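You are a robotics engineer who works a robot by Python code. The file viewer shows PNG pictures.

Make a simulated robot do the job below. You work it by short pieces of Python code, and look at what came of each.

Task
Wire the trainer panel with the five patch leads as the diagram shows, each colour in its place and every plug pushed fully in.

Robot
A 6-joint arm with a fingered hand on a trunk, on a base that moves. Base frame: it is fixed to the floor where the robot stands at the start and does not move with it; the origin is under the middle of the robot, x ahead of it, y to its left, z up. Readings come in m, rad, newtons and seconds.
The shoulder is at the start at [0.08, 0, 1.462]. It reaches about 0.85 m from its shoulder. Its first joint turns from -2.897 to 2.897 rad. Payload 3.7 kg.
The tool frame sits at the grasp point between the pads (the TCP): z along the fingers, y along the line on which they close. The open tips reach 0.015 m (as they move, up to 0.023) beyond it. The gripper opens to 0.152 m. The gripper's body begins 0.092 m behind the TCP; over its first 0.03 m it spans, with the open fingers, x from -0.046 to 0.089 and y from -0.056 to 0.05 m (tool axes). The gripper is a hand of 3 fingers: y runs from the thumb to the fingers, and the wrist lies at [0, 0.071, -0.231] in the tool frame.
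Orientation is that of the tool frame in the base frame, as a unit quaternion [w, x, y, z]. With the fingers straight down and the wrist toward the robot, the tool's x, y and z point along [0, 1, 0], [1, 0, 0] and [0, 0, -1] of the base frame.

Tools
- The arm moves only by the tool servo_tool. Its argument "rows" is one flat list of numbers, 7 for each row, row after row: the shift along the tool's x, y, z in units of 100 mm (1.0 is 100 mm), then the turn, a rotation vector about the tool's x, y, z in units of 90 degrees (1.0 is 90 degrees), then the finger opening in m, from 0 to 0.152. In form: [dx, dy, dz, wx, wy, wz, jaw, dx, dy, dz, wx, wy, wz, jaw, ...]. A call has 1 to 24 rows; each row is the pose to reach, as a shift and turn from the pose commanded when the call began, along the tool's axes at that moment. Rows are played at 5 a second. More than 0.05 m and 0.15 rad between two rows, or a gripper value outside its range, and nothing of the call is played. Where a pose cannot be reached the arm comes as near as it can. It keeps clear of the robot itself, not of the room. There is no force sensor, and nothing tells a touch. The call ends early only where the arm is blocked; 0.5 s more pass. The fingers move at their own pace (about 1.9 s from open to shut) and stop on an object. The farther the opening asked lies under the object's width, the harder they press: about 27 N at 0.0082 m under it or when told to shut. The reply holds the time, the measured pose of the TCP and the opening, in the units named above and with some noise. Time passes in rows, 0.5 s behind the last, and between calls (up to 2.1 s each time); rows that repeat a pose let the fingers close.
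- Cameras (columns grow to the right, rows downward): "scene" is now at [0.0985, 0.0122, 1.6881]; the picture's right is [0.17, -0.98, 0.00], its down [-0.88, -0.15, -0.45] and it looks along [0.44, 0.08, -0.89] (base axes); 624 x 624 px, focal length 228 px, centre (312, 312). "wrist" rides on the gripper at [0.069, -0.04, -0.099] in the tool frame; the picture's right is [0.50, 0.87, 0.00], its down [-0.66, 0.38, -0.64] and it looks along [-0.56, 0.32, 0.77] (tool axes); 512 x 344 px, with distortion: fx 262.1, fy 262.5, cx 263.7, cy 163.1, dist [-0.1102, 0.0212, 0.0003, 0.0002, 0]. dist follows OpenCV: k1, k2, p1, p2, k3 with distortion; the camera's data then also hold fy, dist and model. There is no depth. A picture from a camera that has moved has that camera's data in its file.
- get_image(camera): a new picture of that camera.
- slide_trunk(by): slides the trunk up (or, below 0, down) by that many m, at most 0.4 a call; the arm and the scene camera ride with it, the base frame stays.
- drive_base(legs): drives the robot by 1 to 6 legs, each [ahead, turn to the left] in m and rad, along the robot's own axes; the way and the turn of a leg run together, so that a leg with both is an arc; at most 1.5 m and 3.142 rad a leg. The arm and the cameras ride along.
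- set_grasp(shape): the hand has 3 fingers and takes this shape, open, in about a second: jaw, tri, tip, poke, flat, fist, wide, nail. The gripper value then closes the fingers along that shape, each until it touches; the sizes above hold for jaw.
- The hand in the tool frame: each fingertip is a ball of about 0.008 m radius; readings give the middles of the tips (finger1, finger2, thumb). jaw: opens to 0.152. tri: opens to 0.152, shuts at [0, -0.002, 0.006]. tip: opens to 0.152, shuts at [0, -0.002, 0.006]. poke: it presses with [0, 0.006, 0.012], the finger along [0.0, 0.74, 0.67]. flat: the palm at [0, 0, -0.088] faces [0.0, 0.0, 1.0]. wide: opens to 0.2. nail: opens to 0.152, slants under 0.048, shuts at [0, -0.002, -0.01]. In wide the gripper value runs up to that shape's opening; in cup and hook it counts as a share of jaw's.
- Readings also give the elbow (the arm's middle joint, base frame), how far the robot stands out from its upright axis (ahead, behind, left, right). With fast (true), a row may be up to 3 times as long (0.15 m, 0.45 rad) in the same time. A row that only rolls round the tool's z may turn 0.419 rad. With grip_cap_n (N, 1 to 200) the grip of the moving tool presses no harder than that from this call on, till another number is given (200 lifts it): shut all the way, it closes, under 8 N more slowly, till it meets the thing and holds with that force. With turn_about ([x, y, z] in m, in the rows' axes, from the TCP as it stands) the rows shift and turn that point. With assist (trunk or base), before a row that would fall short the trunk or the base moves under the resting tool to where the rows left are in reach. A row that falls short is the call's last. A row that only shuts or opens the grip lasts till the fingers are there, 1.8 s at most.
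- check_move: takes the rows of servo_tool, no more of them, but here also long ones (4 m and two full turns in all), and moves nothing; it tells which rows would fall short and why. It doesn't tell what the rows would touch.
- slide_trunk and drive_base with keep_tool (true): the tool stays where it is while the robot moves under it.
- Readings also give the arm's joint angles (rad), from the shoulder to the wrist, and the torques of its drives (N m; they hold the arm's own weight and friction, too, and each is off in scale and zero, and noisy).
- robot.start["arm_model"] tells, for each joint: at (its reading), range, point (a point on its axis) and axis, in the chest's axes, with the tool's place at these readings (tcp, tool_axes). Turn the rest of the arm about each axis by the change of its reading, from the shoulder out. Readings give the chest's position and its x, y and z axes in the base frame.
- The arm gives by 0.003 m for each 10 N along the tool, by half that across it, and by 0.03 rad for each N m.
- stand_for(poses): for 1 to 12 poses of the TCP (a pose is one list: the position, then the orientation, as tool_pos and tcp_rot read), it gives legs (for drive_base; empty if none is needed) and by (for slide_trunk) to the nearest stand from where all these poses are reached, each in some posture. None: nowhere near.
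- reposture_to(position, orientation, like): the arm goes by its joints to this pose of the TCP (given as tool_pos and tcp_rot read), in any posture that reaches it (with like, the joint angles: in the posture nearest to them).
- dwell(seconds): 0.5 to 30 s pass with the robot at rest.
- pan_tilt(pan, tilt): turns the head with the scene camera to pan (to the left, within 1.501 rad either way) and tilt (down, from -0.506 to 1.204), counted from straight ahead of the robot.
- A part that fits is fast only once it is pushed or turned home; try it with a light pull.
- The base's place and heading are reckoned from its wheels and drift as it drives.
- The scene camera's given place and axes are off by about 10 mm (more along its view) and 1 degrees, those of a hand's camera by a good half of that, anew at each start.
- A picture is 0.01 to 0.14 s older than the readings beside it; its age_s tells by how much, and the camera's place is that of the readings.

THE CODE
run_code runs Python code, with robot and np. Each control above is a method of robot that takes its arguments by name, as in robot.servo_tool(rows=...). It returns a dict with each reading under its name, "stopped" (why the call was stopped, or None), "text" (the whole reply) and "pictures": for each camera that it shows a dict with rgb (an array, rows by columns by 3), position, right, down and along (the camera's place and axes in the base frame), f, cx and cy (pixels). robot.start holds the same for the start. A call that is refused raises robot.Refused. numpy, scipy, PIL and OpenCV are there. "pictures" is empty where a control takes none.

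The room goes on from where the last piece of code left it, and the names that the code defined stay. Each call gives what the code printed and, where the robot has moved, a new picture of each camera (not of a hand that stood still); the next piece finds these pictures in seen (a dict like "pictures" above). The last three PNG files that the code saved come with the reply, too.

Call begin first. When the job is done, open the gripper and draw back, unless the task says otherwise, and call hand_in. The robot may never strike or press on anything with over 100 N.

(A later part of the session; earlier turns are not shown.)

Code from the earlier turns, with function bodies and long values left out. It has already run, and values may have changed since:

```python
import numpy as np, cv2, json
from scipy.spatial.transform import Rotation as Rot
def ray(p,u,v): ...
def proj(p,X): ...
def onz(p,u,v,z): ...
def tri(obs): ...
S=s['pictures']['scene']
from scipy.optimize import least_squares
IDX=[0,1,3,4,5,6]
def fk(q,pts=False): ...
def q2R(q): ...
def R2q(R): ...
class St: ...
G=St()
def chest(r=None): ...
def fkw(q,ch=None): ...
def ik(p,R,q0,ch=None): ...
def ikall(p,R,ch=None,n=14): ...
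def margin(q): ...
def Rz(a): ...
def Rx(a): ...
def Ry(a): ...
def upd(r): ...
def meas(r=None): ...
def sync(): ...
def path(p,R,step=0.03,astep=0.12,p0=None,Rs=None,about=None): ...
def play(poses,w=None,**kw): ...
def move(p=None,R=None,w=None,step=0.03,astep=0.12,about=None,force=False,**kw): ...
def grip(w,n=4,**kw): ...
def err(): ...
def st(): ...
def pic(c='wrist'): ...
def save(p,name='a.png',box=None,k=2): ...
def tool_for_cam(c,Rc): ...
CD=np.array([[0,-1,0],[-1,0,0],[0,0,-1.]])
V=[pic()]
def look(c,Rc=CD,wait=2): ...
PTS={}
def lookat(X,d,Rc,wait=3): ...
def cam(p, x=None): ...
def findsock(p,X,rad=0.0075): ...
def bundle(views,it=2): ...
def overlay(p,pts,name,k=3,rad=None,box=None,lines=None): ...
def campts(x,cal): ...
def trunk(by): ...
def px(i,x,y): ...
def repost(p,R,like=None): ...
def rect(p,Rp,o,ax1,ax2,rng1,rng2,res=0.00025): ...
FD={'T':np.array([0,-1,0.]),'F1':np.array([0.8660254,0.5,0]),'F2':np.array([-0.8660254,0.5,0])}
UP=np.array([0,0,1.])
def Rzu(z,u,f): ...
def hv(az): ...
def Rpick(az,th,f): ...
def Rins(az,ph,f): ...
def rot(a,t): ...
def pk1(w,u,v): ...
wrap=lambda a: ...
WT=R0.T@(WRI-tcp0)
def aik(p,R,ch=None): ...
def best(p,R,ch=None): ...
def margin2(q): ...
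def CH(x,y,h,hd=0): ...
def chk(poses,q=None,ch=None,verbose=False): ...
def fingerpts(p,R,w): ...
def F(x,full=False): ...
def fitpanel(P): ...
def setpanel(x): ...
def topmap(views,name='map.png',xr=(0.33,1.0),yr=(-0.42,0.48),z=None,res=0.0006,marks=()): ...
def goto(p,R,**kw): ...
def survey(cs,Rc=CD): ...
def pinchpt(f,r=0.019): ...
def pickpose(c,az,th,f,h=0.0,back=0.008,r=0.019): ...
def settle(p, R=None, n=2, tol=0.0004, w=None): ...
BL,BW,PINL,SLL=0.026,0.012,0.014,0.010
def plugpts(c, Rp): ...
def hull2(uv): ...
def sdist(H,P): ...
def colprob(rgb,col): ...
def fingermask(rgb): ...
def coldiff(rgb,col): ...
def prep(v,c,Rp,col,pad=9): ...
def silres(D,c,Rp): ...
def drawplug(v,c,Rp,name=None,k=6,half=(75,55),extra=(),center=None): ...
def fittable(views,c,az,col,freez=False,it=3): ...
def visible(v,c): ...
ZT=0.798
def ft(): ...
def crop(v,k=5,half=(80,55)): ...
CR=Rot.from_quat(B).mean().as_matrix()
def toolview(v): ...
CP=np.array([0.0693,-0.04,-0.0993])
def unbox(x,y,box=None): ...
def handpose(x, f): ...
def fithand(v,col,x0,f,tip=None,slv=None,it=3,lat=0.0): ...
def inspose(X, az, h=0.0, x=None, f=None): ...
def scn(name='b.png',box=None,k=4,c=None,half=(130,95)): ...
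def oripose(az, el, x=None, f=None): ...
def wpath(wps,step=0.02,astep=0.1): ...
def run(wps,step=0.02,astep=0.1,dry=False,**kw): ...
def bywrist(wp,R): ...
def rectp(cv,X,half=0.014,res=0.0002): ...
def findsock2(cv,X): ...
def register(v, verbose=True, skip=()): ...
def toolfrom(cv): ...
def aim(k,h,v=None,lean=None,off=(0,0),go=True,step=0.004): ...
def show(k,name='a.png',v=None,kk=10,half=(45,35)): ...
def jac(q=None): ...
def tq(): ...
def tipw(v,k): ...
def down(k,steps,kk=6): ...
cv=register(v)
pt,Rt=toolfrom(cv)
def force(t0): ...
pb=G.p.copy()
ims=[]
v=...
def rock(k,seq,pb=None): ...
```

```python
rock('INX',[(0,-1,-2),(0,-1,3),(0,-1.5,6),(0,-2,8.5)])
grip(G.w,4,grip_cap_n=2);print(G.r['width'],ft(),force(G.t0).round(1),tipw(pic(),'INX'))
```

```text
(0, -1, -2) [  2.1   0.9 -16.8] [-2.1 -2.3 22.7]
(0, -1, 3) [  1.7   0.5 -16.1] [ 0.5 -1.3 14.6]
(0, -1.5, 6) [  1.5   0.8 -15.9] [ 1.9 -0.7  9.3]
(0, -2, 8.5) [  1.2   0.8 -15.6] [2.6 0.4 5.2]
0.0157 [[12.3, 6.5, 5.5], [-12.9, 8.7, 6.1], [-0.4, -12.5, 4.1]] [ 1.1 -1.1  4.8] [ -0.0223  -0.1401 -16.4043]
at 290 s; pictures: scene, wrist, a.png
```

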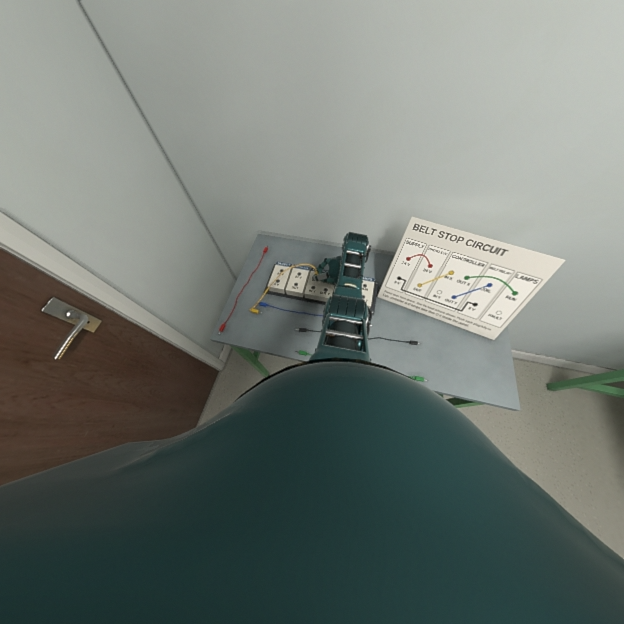

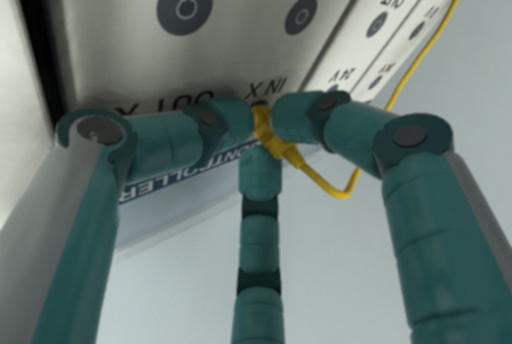

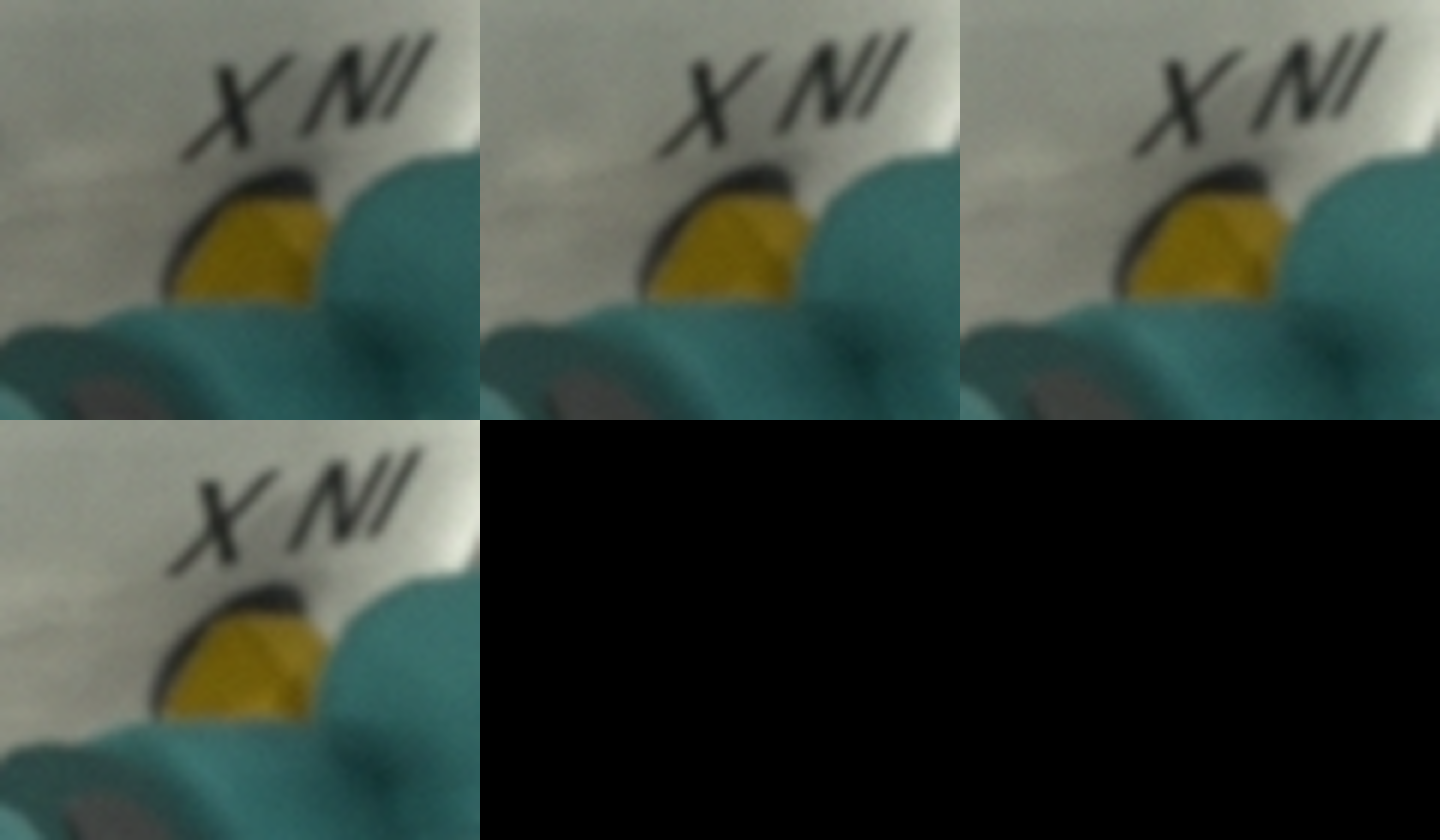

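```python
p=G.p.copy();R=G.R
play([(p+[0,0,0.002],R),(p+[0,0,0.005],R),(p+[0,0,0.008],R),(p+[0,0,0.011],R),(p+[0,0,0.014],R)],[0.022,0.022,0.022,0.026,0.026]);print(ft(),force(G.t0).round(1))
move(G.p-0.03*R[:,2]+[0,0,0.003],w=0.035,step=0.008,grip_cap_n=200);grip(0.035,2)
v=pic()
def fitseat(views,k,col,az0):
    def pose(y): return PTS[k]+np.array([y[0],y[1],y[2]])*1e-3+[0,0,BL/2],Rx(y[4])@Ry(y[5])@Rz(y[3])@Ry(90)
    y=np.array([0,0,0,az0,0,0.]);cvs=[]
    for v in views:
        cv=register(v,False);q=dict(cv);Rc=np.c_[cv['right'],cv['down'],cv['along']]@Rot.from_rotvec(G.cal[3:]).as_matrix().T
        q['position']=cv['position']-Rc@G.cal[:3];q['right'],q['down'],q['along']=Rc.T;cvs.append(q)
    for i in range(2):
        Ds=[prep(q,*pose(y),col,pad=7) for q in cvs]
        y=least_squares(lambda y:np.r_[np.concatenate([np.tanh(2*silres(D,*pose(y)))*0.3 for D in Ds]),y[0]/0.1,y[1]/0.1,y[4]/1,y[5]/1],y,jac='3-point').x
    print('seat fit: gap mm',y[2].round(2),y.round(1))
    y0=y.copy();y0[2]=0
    return [drawplug(q,*pose(y0),k=9,half=(45,40)) for q in cvs]
save(np.hstack(fitseat([v],'INX','y',G.lean)),'a.png',k=1);x=scn()
```

```text
[[17.7, 10.9, 5.6], [-18.0, 11.2, 5.7], [0.2, -20.7, 5.9]] [ 0.2 -0.1  0.6]
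seat fit: gap mm -0.01 [ -0.    0.   -0.  232.4  -0.1  -0.2]
at 295 s; pictures: scene, wrist, a.png, b.png
```

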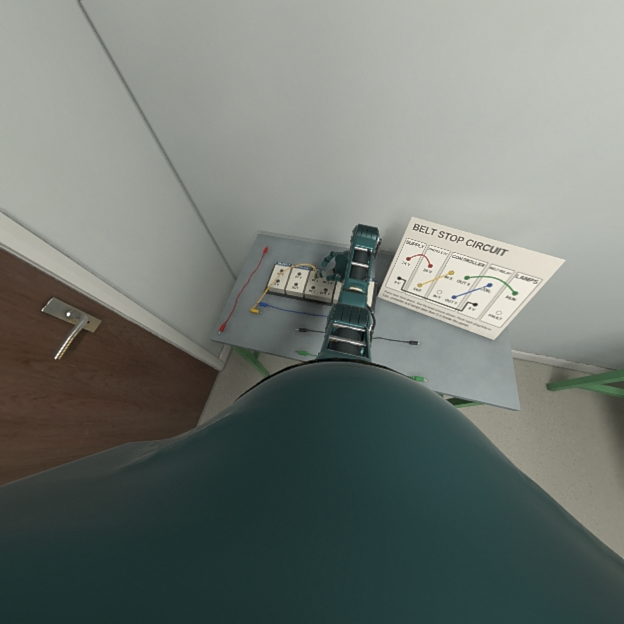

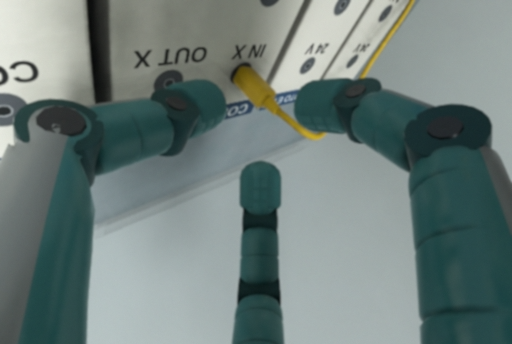

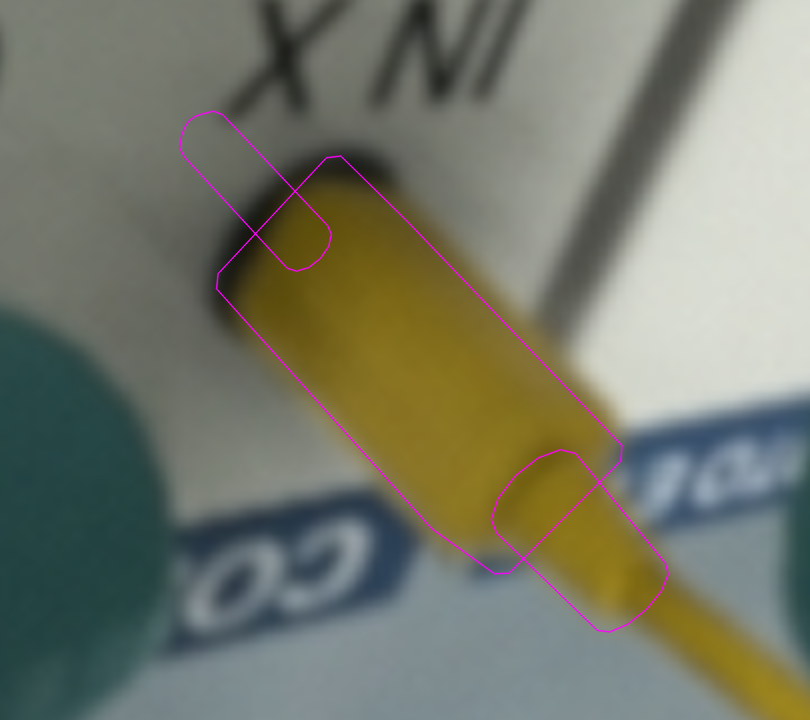

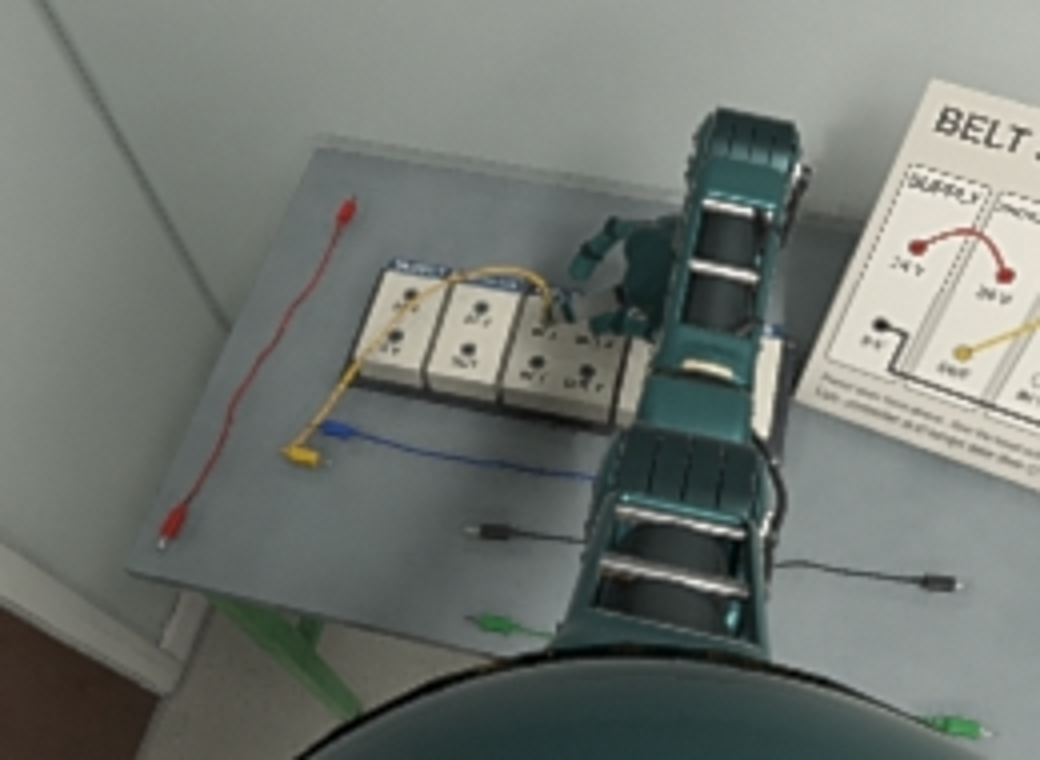

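```python
move(G.p+[-0.02,-0.04,0.09],step=0.015)
p,R=tool_for_cam([0.58,0.28,1.13],CD)
print(best(p,R),G.r['joint angles'])
def jpath(q1,n=None,q0=None):
    q0=np.array(G.r['joint angles']) if q0 is None else q0
    n=n or int(np.ceil(np.abs(q1-q0).sum()/0.14))+1
    return [fkw(q0+(q1-q0)*i/n) for i in range(1,n+1)]
def lowest(ps,w=None): return min(fingerpts(p,R,G.w if w is None else w)[:,2].min() for p,R in ps)
def jgo(p,R,q1=None,minz=0.93,dry=False):
    q0=np.array(G.r['joint angles'])
    if q1 is None:
        o=[q for q in aik(np.array(p),R) if margin(q)>0.0];q1=min(o,key=lambda q:np.abs(q-q0).sum())
    ps=jpath(q1);ps[-1]=(np.array(p,float),R)
    # blend away the small offset between model and commanded pose
    d=G.p-fkw(q0)[0];ps=[(a+d*(1-(i+1)/len(ps)),b) for i,(a,b) in enumerate(ps)]
    P=np.array([a for a,b in ps]);lo=lowest(ps)
    print('jgo n',len(ps),'low',round(lo,3),'box',P.min(0).round(2),P.max(0).round(2),q1.round(2))
    if dry: return ps
    if lo<minz: raise Exception('too low')
    out=[];p0,R0_=G.p,G.R
    for a,b in ps: out+=path(a,b,0.04,0.14,p0=p0,Rs=R0_);p0,R0_=a,b
    return play(out)
move([0.66,0.03,1.03],step=0.02)
jgo(p,R,dry=True);
```

```text
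Traceback (most recent call last):
  File "code53", line 2, in <module>
    move(G.p+[-0.02,-0.04,0.09],step=0.015)
    ~~~~^^^^^^^^^^^^^^^^^^^^^^^^^^^^^^^^^^^
  File "code7", line 43, in move
    raise Exception(f'not reachable e={e:.4f} m={mm:.2f} j={j:.2f} q={q.round(2)}')
Exception: not reachable e=1.0000 m=-0.01 j=0.07 q=[ 0.14  0.66  0.    1.39  0.08 -2.02 -1.41]
at 295 s; pictures: none, as the robot has not moved
```

```python
print(tri([(S,402.5,219.5),(x,418,217.5),(V[3],66,8)])[0],tri([(S,402.5,219.5),(x,418,217.5)]),tri([(S,528,255.5),(x,565.5,258.5)]))
print(onz(cam(V[3]),110,255,ZT),onz(cam(V[3]),411,256,ZT))
move(G.p+[0.0,-0.015,0.05],step=0.015)
trunk(0.07)
move([0.68,0.05,1.03],Ry(-25)@G.R,step=0.02)
p,R=tool_for_cam([0.58,0.28,1.15],CD)
jgo(p,R,dry=True);
```

```text
[ 0.8074 -0.1971  1.1038] (array([ 0.6568, -0.1501,  1.2298]), [np.float64(0.0015222949774433981), np.float64(0.0015222949774429425)]) (array([ 0.7574, -0.6404,  1.0669]), [np.float64(0.0022022554623643276), np.float64(0.0022022554623641957)])
[ 0.7022 -0.1271  0.798 ] [ 0.593  -0.5437  0.798 ]
t 297.4 pos [0.7117 0.0659 0.9484] err mm [-1.8  1.3 -1.5] deg [0.14 0.15 0.18] w 0.0356 q [0.084, 0.67, 0.0, 0.941, 0.079, -1.587, -1.391] chest [0.1018, -0.0011, 1.4297]
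Traceback (most recent call last):
  File "code54", line 8, in <module>
    jgo(p,R,dry=True);
    ^^^
NameError: name 'jgo' is not defined
at 299 s; pictures: scene, wrist
```

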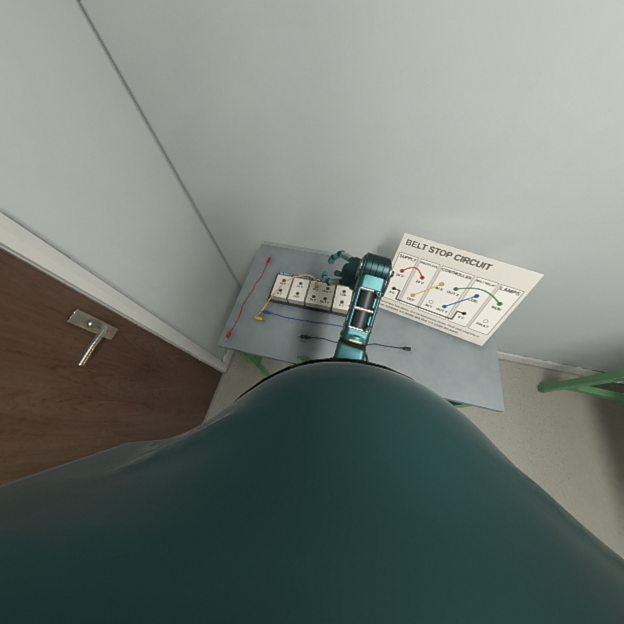

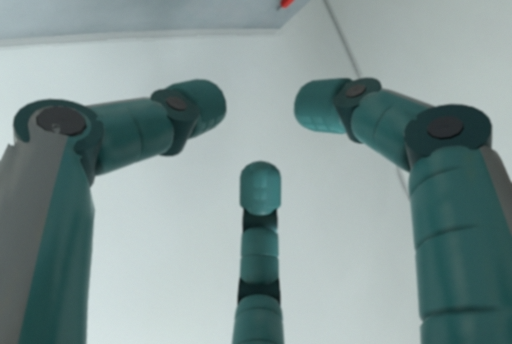

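```python
def spheres(p,R,w):
    r=w/2+0.008;S_=[]
    for f in FD.values():
        S_+=[(f*(r+0.0025)+[0,0,0.008],0.0105),(f*(r*0.8+0.014)+[0,0,-0.012],0.012),(f*(r*0.55+0.044)+[0,0,-0.043],0.014),(f*0.036+[0,0,-0.108],0.018)]
    S_+=[(CP+[0.005,-0.003,-0.005],0.025),(np.array([0,0,-0.125]),0.04),(np.array([0,0.03,-0.18]),0.04),(WT,0.052)]
    return np.array([a for a,b in S_])@R.T+p,np.array([b for a,b in S_])
def clear(p,R,w=None):
    P,r=spheres(p,R,G.w if w is None else w);o={}
    o['table']=(P[:,2]-ZT-r).min()
    L=(P-G.panel[:3])@Rz(G.panel[3]);d=np.c_[np.abs(L[:,0]-0.005)-0.06,np.abs(L[:,1]+0.165)-0.20,L[:,2]]
    o['panel']=(np.linalg.norm(np.maximum(d,0),axis=1)+np.minimum(d.max(1),0)-r).min()
    a=np.array([-0.253,-0.967,0]);n=np.array([0.967,-0.253,0]);D=P-[0.702,-0.127,ZT]
    nn=np.array([-0.87*0.967,0.87*0.253,0.5]);d=np.c_[np.abs(D@a-0.22)-0.23,D@nn,D[:,2]-0.31]
    o['card']=(np.linalg.norm(np.maximum(d,0),axis=1)+np.minimum(d.max(1),0)-r).min()
    o['wall']=(0.94-P[:,0]-r).min();o['left']=(0.6-P[:,1]-r).min()
    return o
def clearall(ps,w=None):
    cs=[clear(p,R,w) for p,R in ps];return {k:round(float(min(c[k] for c in cs)),3) for k in cs[0]}
def jpath(q1,n=None,q0=None):
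    q0=np.array(G.r['joint angles']) if q0 is None else q0
    n=n or int(np.ceil(np.abs(q1-q0).sum()/0.14))+1
    return [fkw(q0+(q1-q0)*i/n) for i in range(1,n+1)]
def jgo(p,R,q1=None,minc=0.06,dry=False,step=0.04,astep=0.14):
    q0=np.array(G.r['joint angles']);p=np.array(p,float)
    if q1 is None:
        o=[q for q in aik(p,R) if margin(q)>0.0];q1=min(o,key=lambda q:np.abs(q-q0).sum())
    ps=jpath(q1);ps[-1]=(p,R)
    d=G.p-fkw(q0)[0];ps=[(a+d*(1-(i+1)/len(ps)),b) for i,(a,b) in enumerate(ps)]
    P=np.array([a for a,b in ps]);cl=clearall(ps)
    print('jgo n',len(ps),cl,'box',P.min(0).round(2),P.max(0).round(2),q1.round(2))
    if dry: return ps
    if min(cl.values())<minc: raise Exception('too near')
    out=[];p0,R0_=G.p,G.R
    for a,b in ps: out+=path(a,b,step,astep,p0=p0,Rs=R0_);p0,R0_=a,b
    return play(out)
def run(wps,step=0.02,astep=0.1,dry=False,minc=0.0,**kw):
    ps=wpath(wps,step,astep);e,mm,j,q=chk(ps);cl=clearall(ps,kw.get('w'))
    print('n',len(ps),'margin',round(mm,2),'jump',round(j,2),q.round(2),cl)
    if dry: return
    if e or j>0.8 or min(cl.values())<minc: raise Exception('path fails')
    return play(ps,**kw)
move(G.p+[-0.03,0.0,0.05])
jgo(p,R);grip(0.152,7);SV=[pic()]
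SV+=survey([[0.56,0.36,1.06]])
topmap(SV,xr=(0.4,0.8),yr=(0.0,0.48),res=0.0005)
```

```text
jgo n 48 {'table': 0.19, 'panel': 0.165, 'card': 0.212, 'wall': 0.185, 'left': 0.256} box [0.58 0.06 1.02] [0.73 0.28 1.12] [-0.77  0.08  0.    1.94 -0.16 -0.85  2.65]
straight way fails; reposture 0.3045795544493086
t 317.4 pos [0.5622 0.3609 0.9331] err mm [-0.5  0.9  0.6] deg [-0.01  0.02  0.12] w 0.1517 q [-0.969, 0.188, 0.0, 1.452, 2.553, 0.557, -0.007] chest [0.1011, 0.0004, 1.4306]
at 318 s; pictures: scene, wrist, map.png
```

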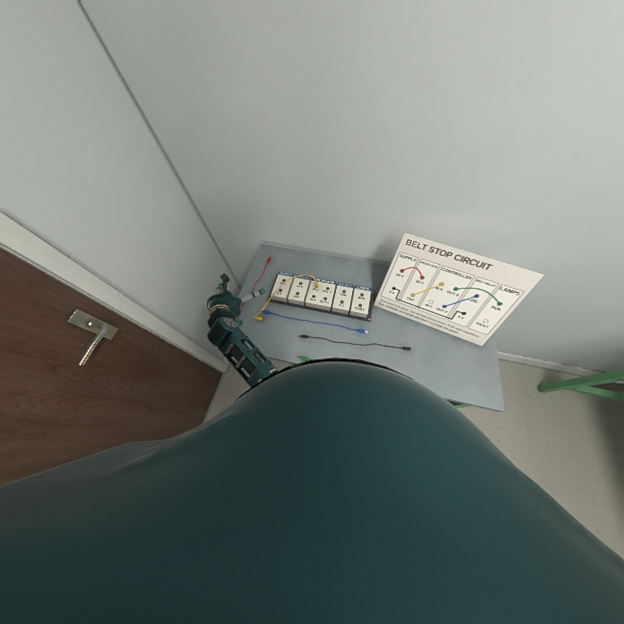

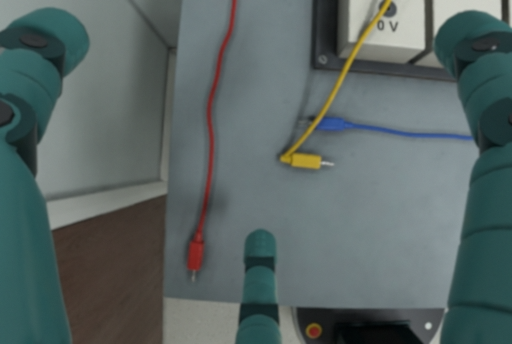

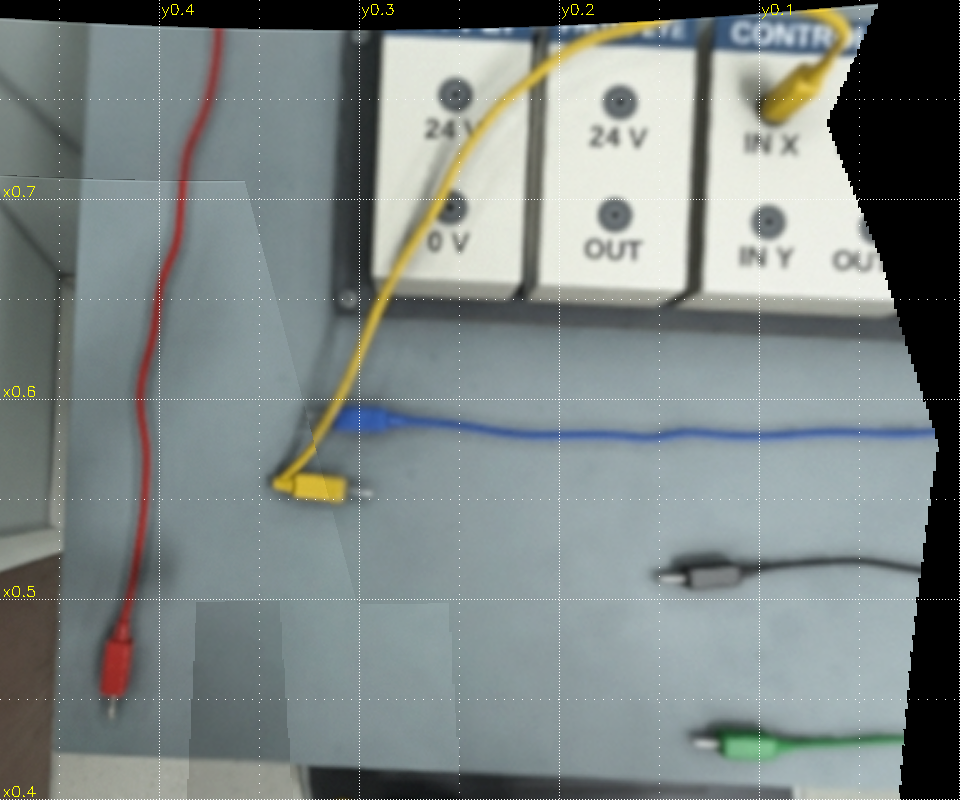

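```python
def goto(p,R,**kw):
    try: return move(p,R,**kw)
    except Exception as e: return jgo(p,R,minc=0.1)
move(G.p+[0.0,-0.05,0.08]);grip(0.04,7)
G.c=np.array([0.575,-0.0905,ZT+0.006]);G.az=-93.5;G.th=50;G.f='T'
p0,R=pickpose(G.c,G.az,G.th,G.f)
for h in [1.18,1.22,1.26,1.3]: print(h,[round(float(best(p0+d,R,CH(0.1,0,h))[1]),2) for d in (np.zeros(3),-0.06*R[:,2],np.array([0,0,0.12]))])
print(clear(p0,R,0.028))
q1=best(np.array([0.55,-0.08,1.05]),R)[0];print(q1)
jgo([0.55,-0.08,1.05],R,q1,dry=True);
```

```text
1.18 [0.06, -0.02, 0.13]
1.22 [0.05, -0.04, 0.1]
1.26 [0.05, -0.05, 0.08]
1.3 [0.06, -0.04, 0.06]
{'table': np.float64(-0.0021066222185773167), 'panel': np.float64(-0.0028730985733635573), 'card': np.float64(0.09234511320624227), 'wall': np.float64(0.2989052200345941), 'left': np.float64(0.40882038981166874)}
[-0.3547  0.3337  0.      1.4594 -1.6681 -1.9764 -1.813 ]
jgo n 73 {'table': 0.114, 'panel': 0.072, 'card': 0.178, 'wall': 0.254, 'left': 0.145} box [ 0.55 -0.08  0.94] [0.66 0.43 1.31] [-0.35  0.33  0.    1.46 -1.67 -1.98 -1.81]
at 323 s; pictures: scene, wrist
```

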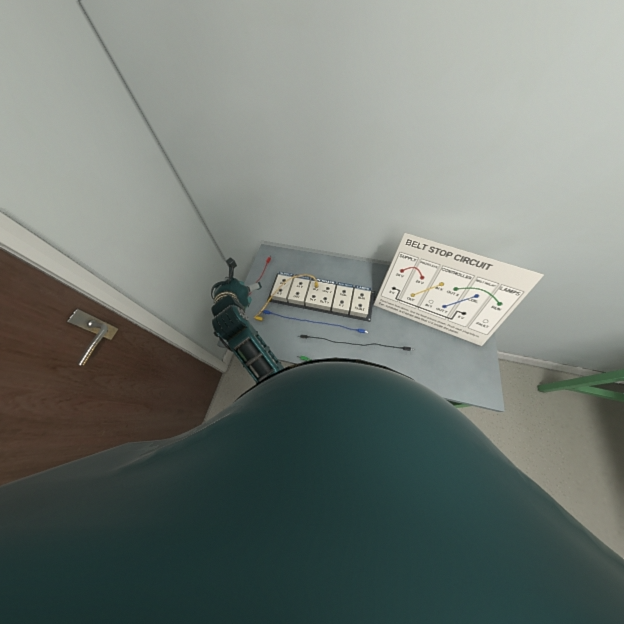

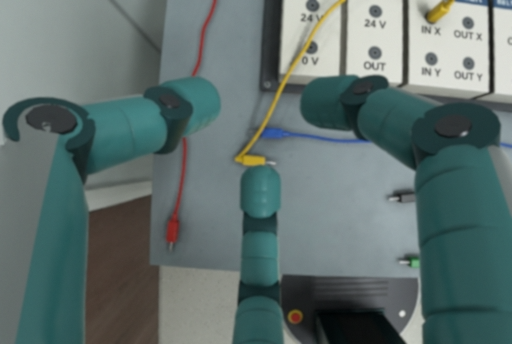

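```python
X0=np.array([0.5,-3.5,17.3,41,0,0])
def options(c,az,k,leans,th=50,fs=('T','F1'),hs=(1.22,1.28,1.34,1.40,1.46),base=None):
    c0,C=chest() if base is None else CH(base[0],base[1],0,base[2])
    for f in fs:
        p0,R=pickpose(c,az,th,f)
        for h in hs:
            ch=(np.array([c0[0],c0[1],h]),C);out=[]
            for q in aik(p0,R,ch):
                if margin(q)<0: continue
                e,m0,j,q1=chk(path(p0-0.05*R[:,2],R,p0=p0,Rs=R),q,ch)
                if e: continue
                for ln in leans:
                    p2,R2=inspose(PTS[k],ln,0.07,X0,f);p3,_=inspose(PTS[k],ln,-0.025,X0,f)
                    ps=path(p0+[0,0,0.13],R,p0=p0,Rs=R);ps+=path(p2,R2,p0=ps[-1][0],Rs=R);ps+=path(p3,R2,p0=p2,Rs=R2)
                    e,m,j,q2=chk(ps,q,ch)
                    if not e and j<0.6: out.append((ln,round(float(min(m,q2[3]-0.45)),2)))
                print(f,h,'pick',round(float(min(m0,margin2(q))),2),q.round(1)[IDX],out)
options([0.56,-0.13],-85,'COIL',[210,225,240,255,270])
def vpose(c,az,f,h=0.0):
    # upright three-point grip: finger f alone on the side az+90 (left of the pin direction)
    R=Rzu(-UP,hv(az+90),f);return np.array([c[0],c[1],ZT+0.0185+h])-0.0045*hv(az+90),R
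for f in FD:
    for a in (-93.5,86.5):
        print(f,a,[round(float(best(*vpose(G.c,a,f),CH(0.1,0,h))[1]),2) for h in (1.28,1.34,1.43)],best(*vpose(G.c,a,f))[0])
```

```text
T 1.22 pick 0.17 [-0.3  0.2  1.6 -1.6 -1.7 -1.8] []
T 1.28 pick 0.16 [-0.3  0.2  1.3 -1.6 -1.8 -1.5] []
T 1.34 pick 0.16 [-0.3  0.3  1.  -1.5 -1.7 -1.3] []
F1 1.22 pick 0.35 [-0.1  0.1  2.1 -0.4 -1.5  2.2] []
F1 1.28 pick 0.56 [-0.1  0.   1.9 -0.4 -1.3  2.3] [(255, 0.12), (270, 0.1)]
F1 1.34 pick 0.51 [-0.1  0.   1.7 -0.4 -1.1  2.4] [(240, 0.01), (255, 0.27)]
F1 1.4 pick 0.39 [-0.1  0.   1.4 -0.5 -0.9  2.6] [(240, 0.19)]
F1 1.46 pick 0.22 [-0.1  0.1  1.1 -0.7 -0.7  2.8] [(225, 0.04)]
F1 1.46 pick 0.11 [-0.1  0.1  1.1  2.5  0.7 -0.4] [(225, 0.04)]
T -93.5 [0.04, 0.07, 0.13] [ 0.2631  0.1051  0.      1.4133  0.1737 -0.8378  2.8696]
T 86.5 [-0.51, -0.28, -9.0] None
F1 -93.5 [-0.33, -0.15, 0.22] [ 0.3497  0.553   0.      0.7111  0.4699 -1.7856  0.7366]
F1 86.5 [0.38, 0.56, 0.8] [ 0.0749  0.226   0.      1.2499 -0.647  -1.1595 -1.9378]
F2 -93.5 [-0.17, -0.01, 0.3] [ 0.0729  0.4597  0.      0.8797 -0.6007 -1.7023 -1.0268]
F2 86.5 [0.22, 0.38, 0.66] [ 0.3948  0.2999  0.      1.1407  0.7036 -1.3487  1.6328]
at 323 s; pictures: none, as the robot has not moved
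```

```python
p,R=vpose(G.c,86.5,'F2',0.2)
jgo(p,R,best(p,R)[0],minc=0.09)
trunk(-0.05)
p,R=vpose(G.c,86.5,'F2',0.03);run([(p,R)],w=0.04);grip(0.04,3)
v=pic();c,az,e=fittable([v],G.c,G.az,'b');print(c,az,e)
drawplug(v,c,Rz(az),'a.png',half=(100,60))
```

```text
jgo n 65 {'table': 0.187, 'panel': 0.16, 'card': 0.166, 'wall': 0.181, 'left': 0.23} box [ 0.58 -0.09  1.02] [0.73 0.31 1.26] [ 0.39  0.37  0.    1.82  0.74 -1.92  2.12]
t 338.4 pos [ 0.5815 -0.0893  1.0158] err mm [ 2.   1.5 -0.7] deg [ 0.11 -0.03 -0.22] w 0.0406 q [0.394, 0.419, 0.0, 1.881, 0.771, -2.002, 2.208] chest [0.1017, 0.0005, 1.3955]
n 9 margin 0.04 jump 0.07 [ 0.4   0.27  0.    1.44  0.68 -1.56  1.8 ] {'table': 0.03, 'panel': 0.029, 'card': 0.09, 'wall': 0.25, 'left': 0.627}
[ 0.5733 -0.092   0.804 ] -91.83772419847655 0.16596608666431592
at 341 s; pictures: scene, wrist, a.png
```

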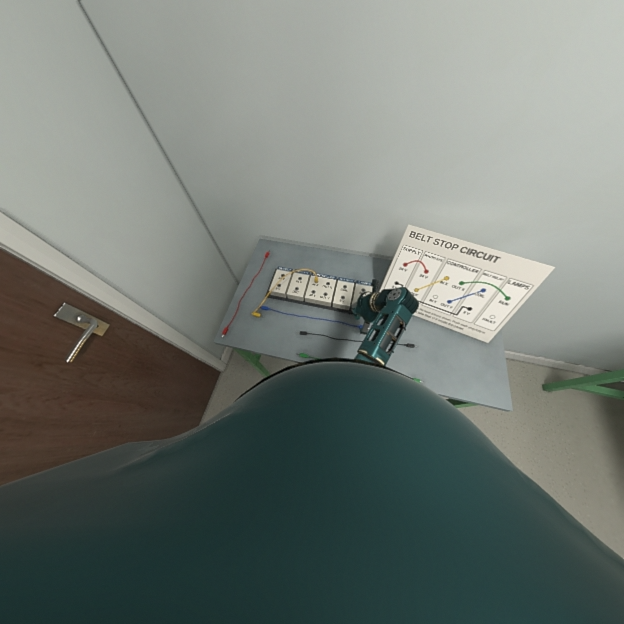

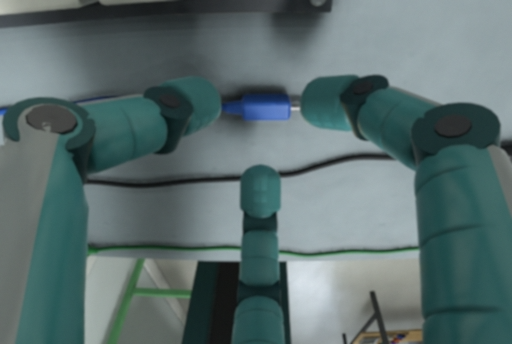

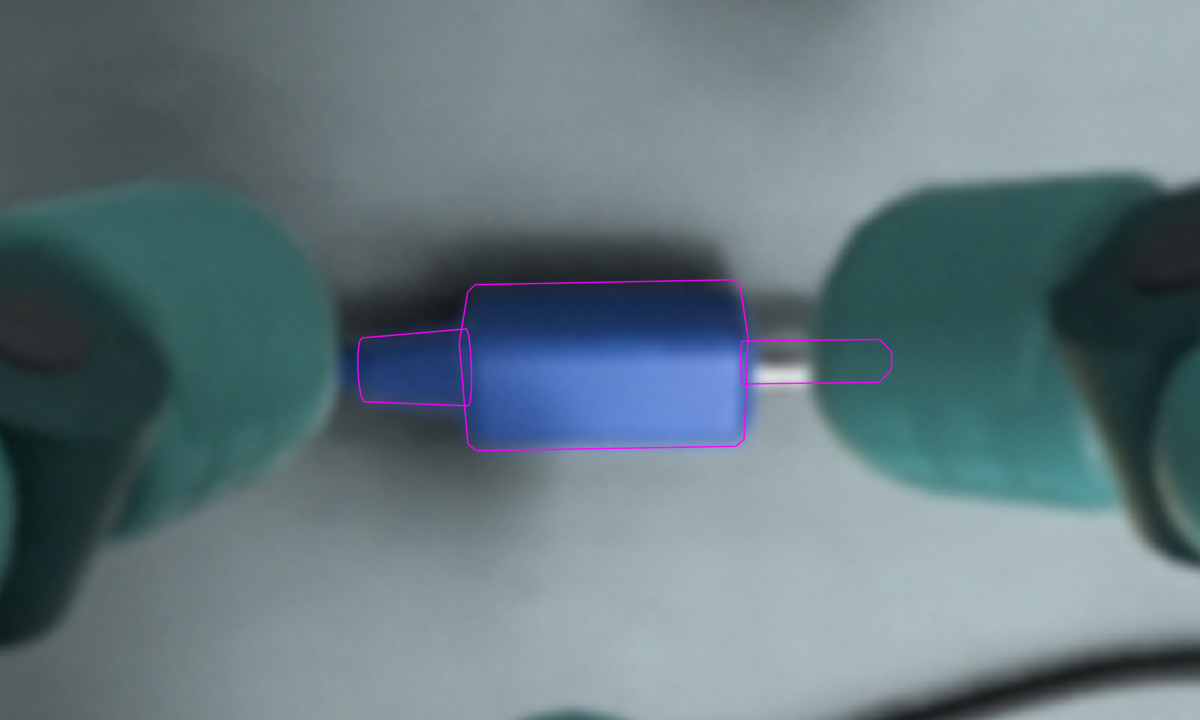

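```python
G.c,G.az=c,az
p,R=vpose(G.c,G.az+180,'F2',0.0)
move(p+[0,0,0.012],R,w=0.034,step=0.008);G.t0=tq();move(p+[0,0,0.0003],R,step=0.004);print(force(G.t0).round(1))
grip(0.008,7,grip_cap_n=6);print(G.r['width'],ft());i1=crop(pic())
move(G.p+[0,0,0.004],step=0.002)
p,R=vpose([0.560,-0.135],-86+180,'F2',0.0)
move(p+[0,0,0.004],R,step=0.006);move(p+[0,0,0.0005],R,step=0.002);i2=crop(pic());print(G.r['width'],ft())
grip(0.034,5,grip_cap_n=200);move(G.p+[0,0,0.03],step=0.01);grip(0.04,2)
v=pic();c,az,e=fittable([v],np.array([0.56,-0.135,ZT+0.006]),-86,'b');print(c,az,e)
save(np.hstack([i1,i2]),'a.png',k=1);x=scn()
```

```text
[-0.2 -0.1 -0.2]
0.0181 [[12.3, 6.9, 3.5], [-13.9, 8.0, 4.3], [0.2, -13.6, 3.6]]
0.0181 [[12.3, 6.9, 3.5], [-13.9, 8.0, 4.3], [0.2, -13.6, 3.6]]
[ 0.5604 -0.1345  0.804 ] -91.09445159406226 0.18267886403710568
at 352 s; pictures: scene, wrist, a.png, b.png
```

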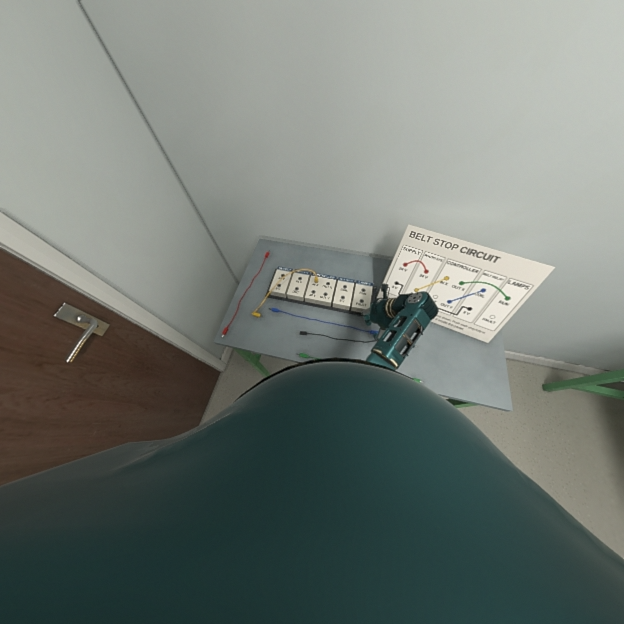

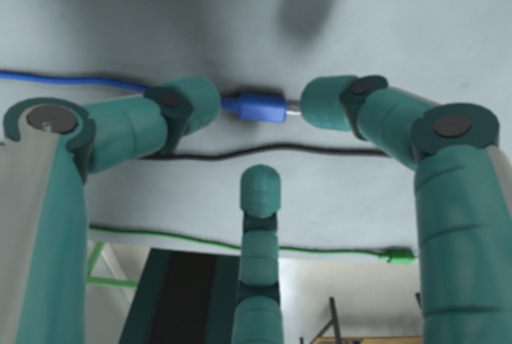

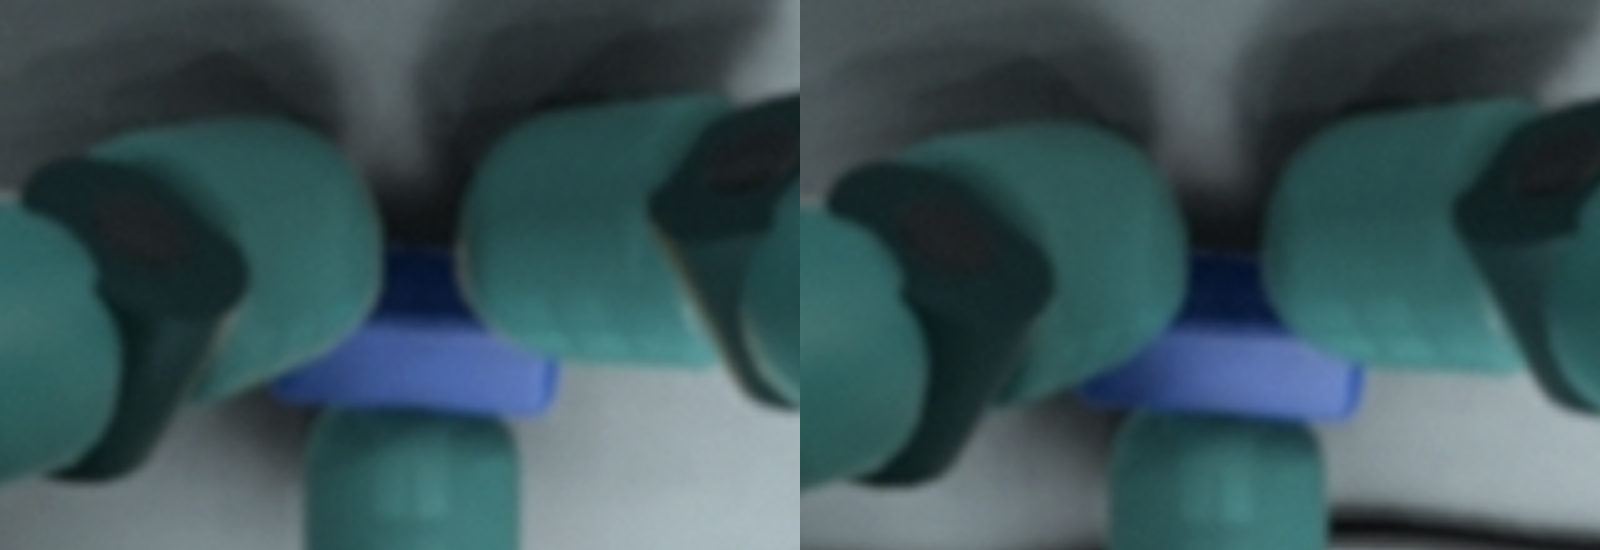

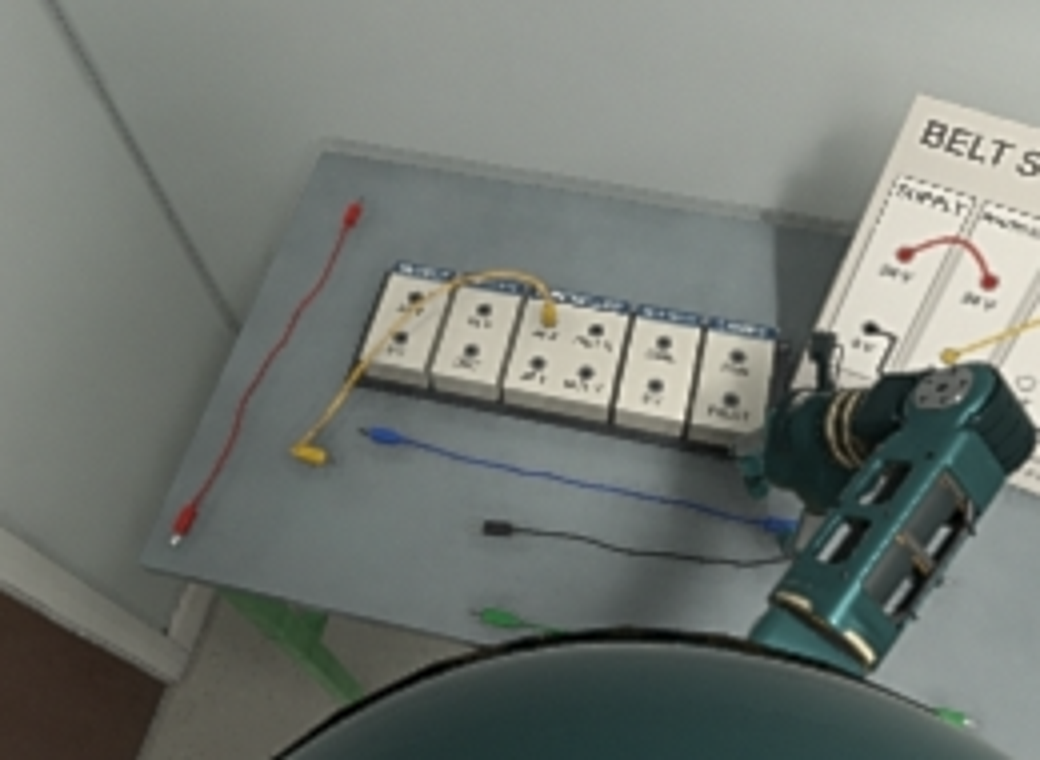

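```python
def cmdview(v):
    p,R=v['cmd'];q=dict(v);q['position']=p+R@CP;q['right'],q['down'],q['along']=(R@CR).T;return q
def prepick(col,back=0.04):
    p0,R=pickpose(G.c,G.az,G.th,G.f)
    run([(p0-back*R[:,2]+[0,0,0.002],R)],step=0.012,w=0.04);grip(0.04,3);v=pic()
    a=fittable([v],G.c,G.az,col);b=fittable([cmdview(v)],G.c,G.az,col);print(a,b)
    G.c=(a[0]+b[0])/2;G.az=(a[1]+b[1])/2;G.v=v
    return drawplug(v,a[0],Rz(a[1]),'a.png',half=(90,60))
G.c,G.az,G.f,G.th=c,-89,'F1',50
p0,R=pickpose(G.c,G.az,G.th,G.f)
run([(G.p+[0,0,0.06],G.R)]);trunk(-0.055)
run([(p0+[0,0.02,0.09],R)])
im=prepick('b');print(clear(*pickpose(G.c,G.az,G.th,G.f),0.028))
```

```text
n 3 margin 0.14 jump 0.08 [ 0.51  0.33  0.    1.57  0.73 -1.86  1.75] {'table': 0.05, 'panel': 0.049, 'card': 0.105, 'wall': 0.265, 'left': 0.667}
t 354.9 pos [ 0.5643 -0.1341  0.9072] err mm [-0.2  0.6  0.2] deg [ 0.06 -0.25 -0.24] w 0.0404 q [0.513, 0.38, 0.0, 1.71, 0.784, -1.993, 1.883] chest [0.1017, 0.0006, 1.3419]
n 11 margin 0.05 jump 0.13 [-0.14  0.09  0.    1.92 -0.47 -1.43  2.4 ] {'table': 0.085, 'panel': 0.06, 'card': 0.129, 'wall': 0.267, 'left': 0.502}
n 6 margin 0.46 jump 0.04 [-0.18  0.06  0.    1.72 -0.51 -1.24  2.54] {'table': 0.023, 'panel': 0.016, 'card': 0.112, 'wall': 0.281, 'left': 0.491}
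(array([ 0.5598, -0.1371,  0.804 ]), np.float64(-93.50200756072458), np.float64(0.11864057081096459)) (array([ 0.5601, -0.1358,  0.804 ]), np.float64(-94.26687203509788), np.float64(0.13931408560668637))
{'table': np.float64(-0.0021066222662796032), 'panel': np.float64(0.00958264131148051), 'card': np.float64(0.08675919509842869), 'wall': np.float64(0.27673892246293386), 'left': np.float64(0.5187201826586668)}
at 360 s; pictures: scene, wrist, a.png
```

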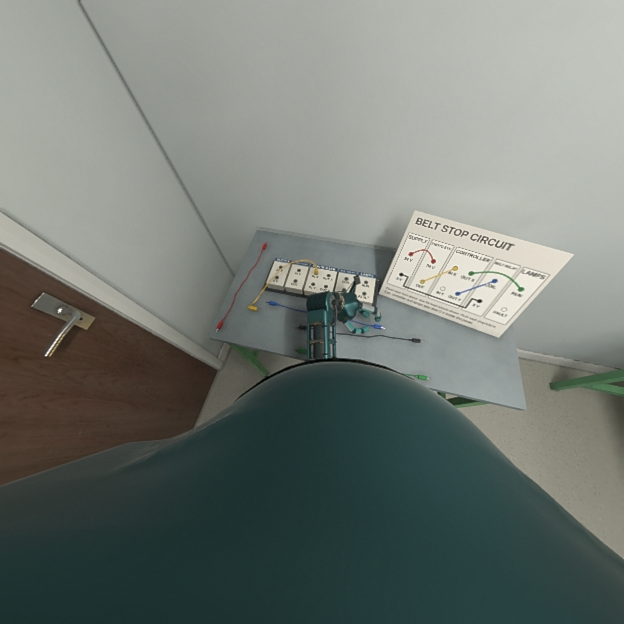

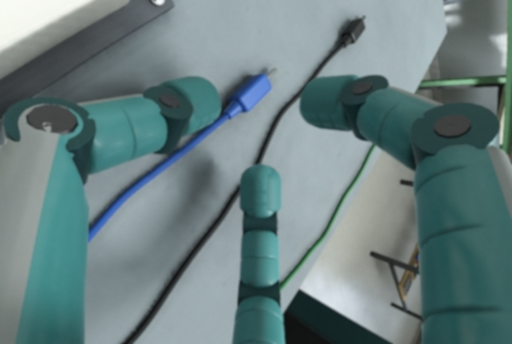

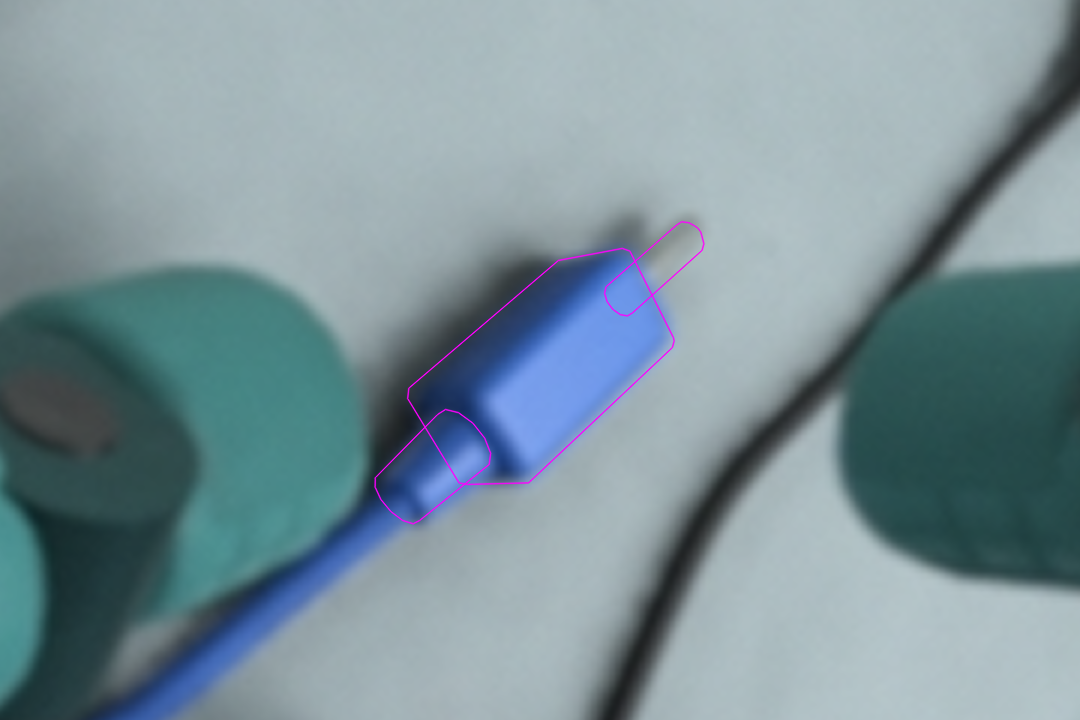

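```python
def tqavg(n=3):
    a=[]
    for i in range(n): play([(G.p,G.R)]);a.append(tq())
    return np.mean(a,0)
def dopick(lift=0.03,w0=0.028,back=0.008):
    p0,R=pickpose(G.c,G.az,G.th,G.f,back=back)
    move(p0+[0,0,0.016],R,w=w0,step=0.008,grip_cap_n=200);move(p0+[0,0,0.006],R,step=0.003);G.t0=tqavg()
    for h in [3.5,2,0.5,-1,-2.5,-4]:
        play([(p0+[0,0,h*1e-3],R)]*2);F=(force(G.t0)+force(G.t0))/2
        print(h,F.round(1),end=' | ')
        if F[2]>2.0 and h<1: break
    i1=crop(pic())
    for w in [0.021,0.016,0.011,0.006]: grip(w,4)
    print('\n',G.r['width'],ft());i2=crop(pic())
    move(G.p+[0,0,0.006],step=0.003);move(G.p+[0,0,lift-0.006],step=0.006);print(G.r['width'],ft())
    G.v=pic();save(np.hstack([i1,i2]),'a.png',k=1);save(crop(G.v,k=8,half=(70,55)),'b.png',k=1)
G.az=-92.7
dopick()
```

```text
3.5 [-0.1 -0.3 -0.1] | 2 [-0.1  0.6  1.2] | 0.5 [-0.4  1.9  3.6] | 
 0.0137 [[-1.3, -1.3, -1.1], [-10.3, 6.3, 4.6], [-0.3, -13.0, 4.7]]
0.0137 [[-1.3, -1.3, -1.1], [-10.3, 6.3, 4.6], [-0.3, -13.0, 4.7]]
at 372 s; pictures: scene, wrist, a.png, b.png
```

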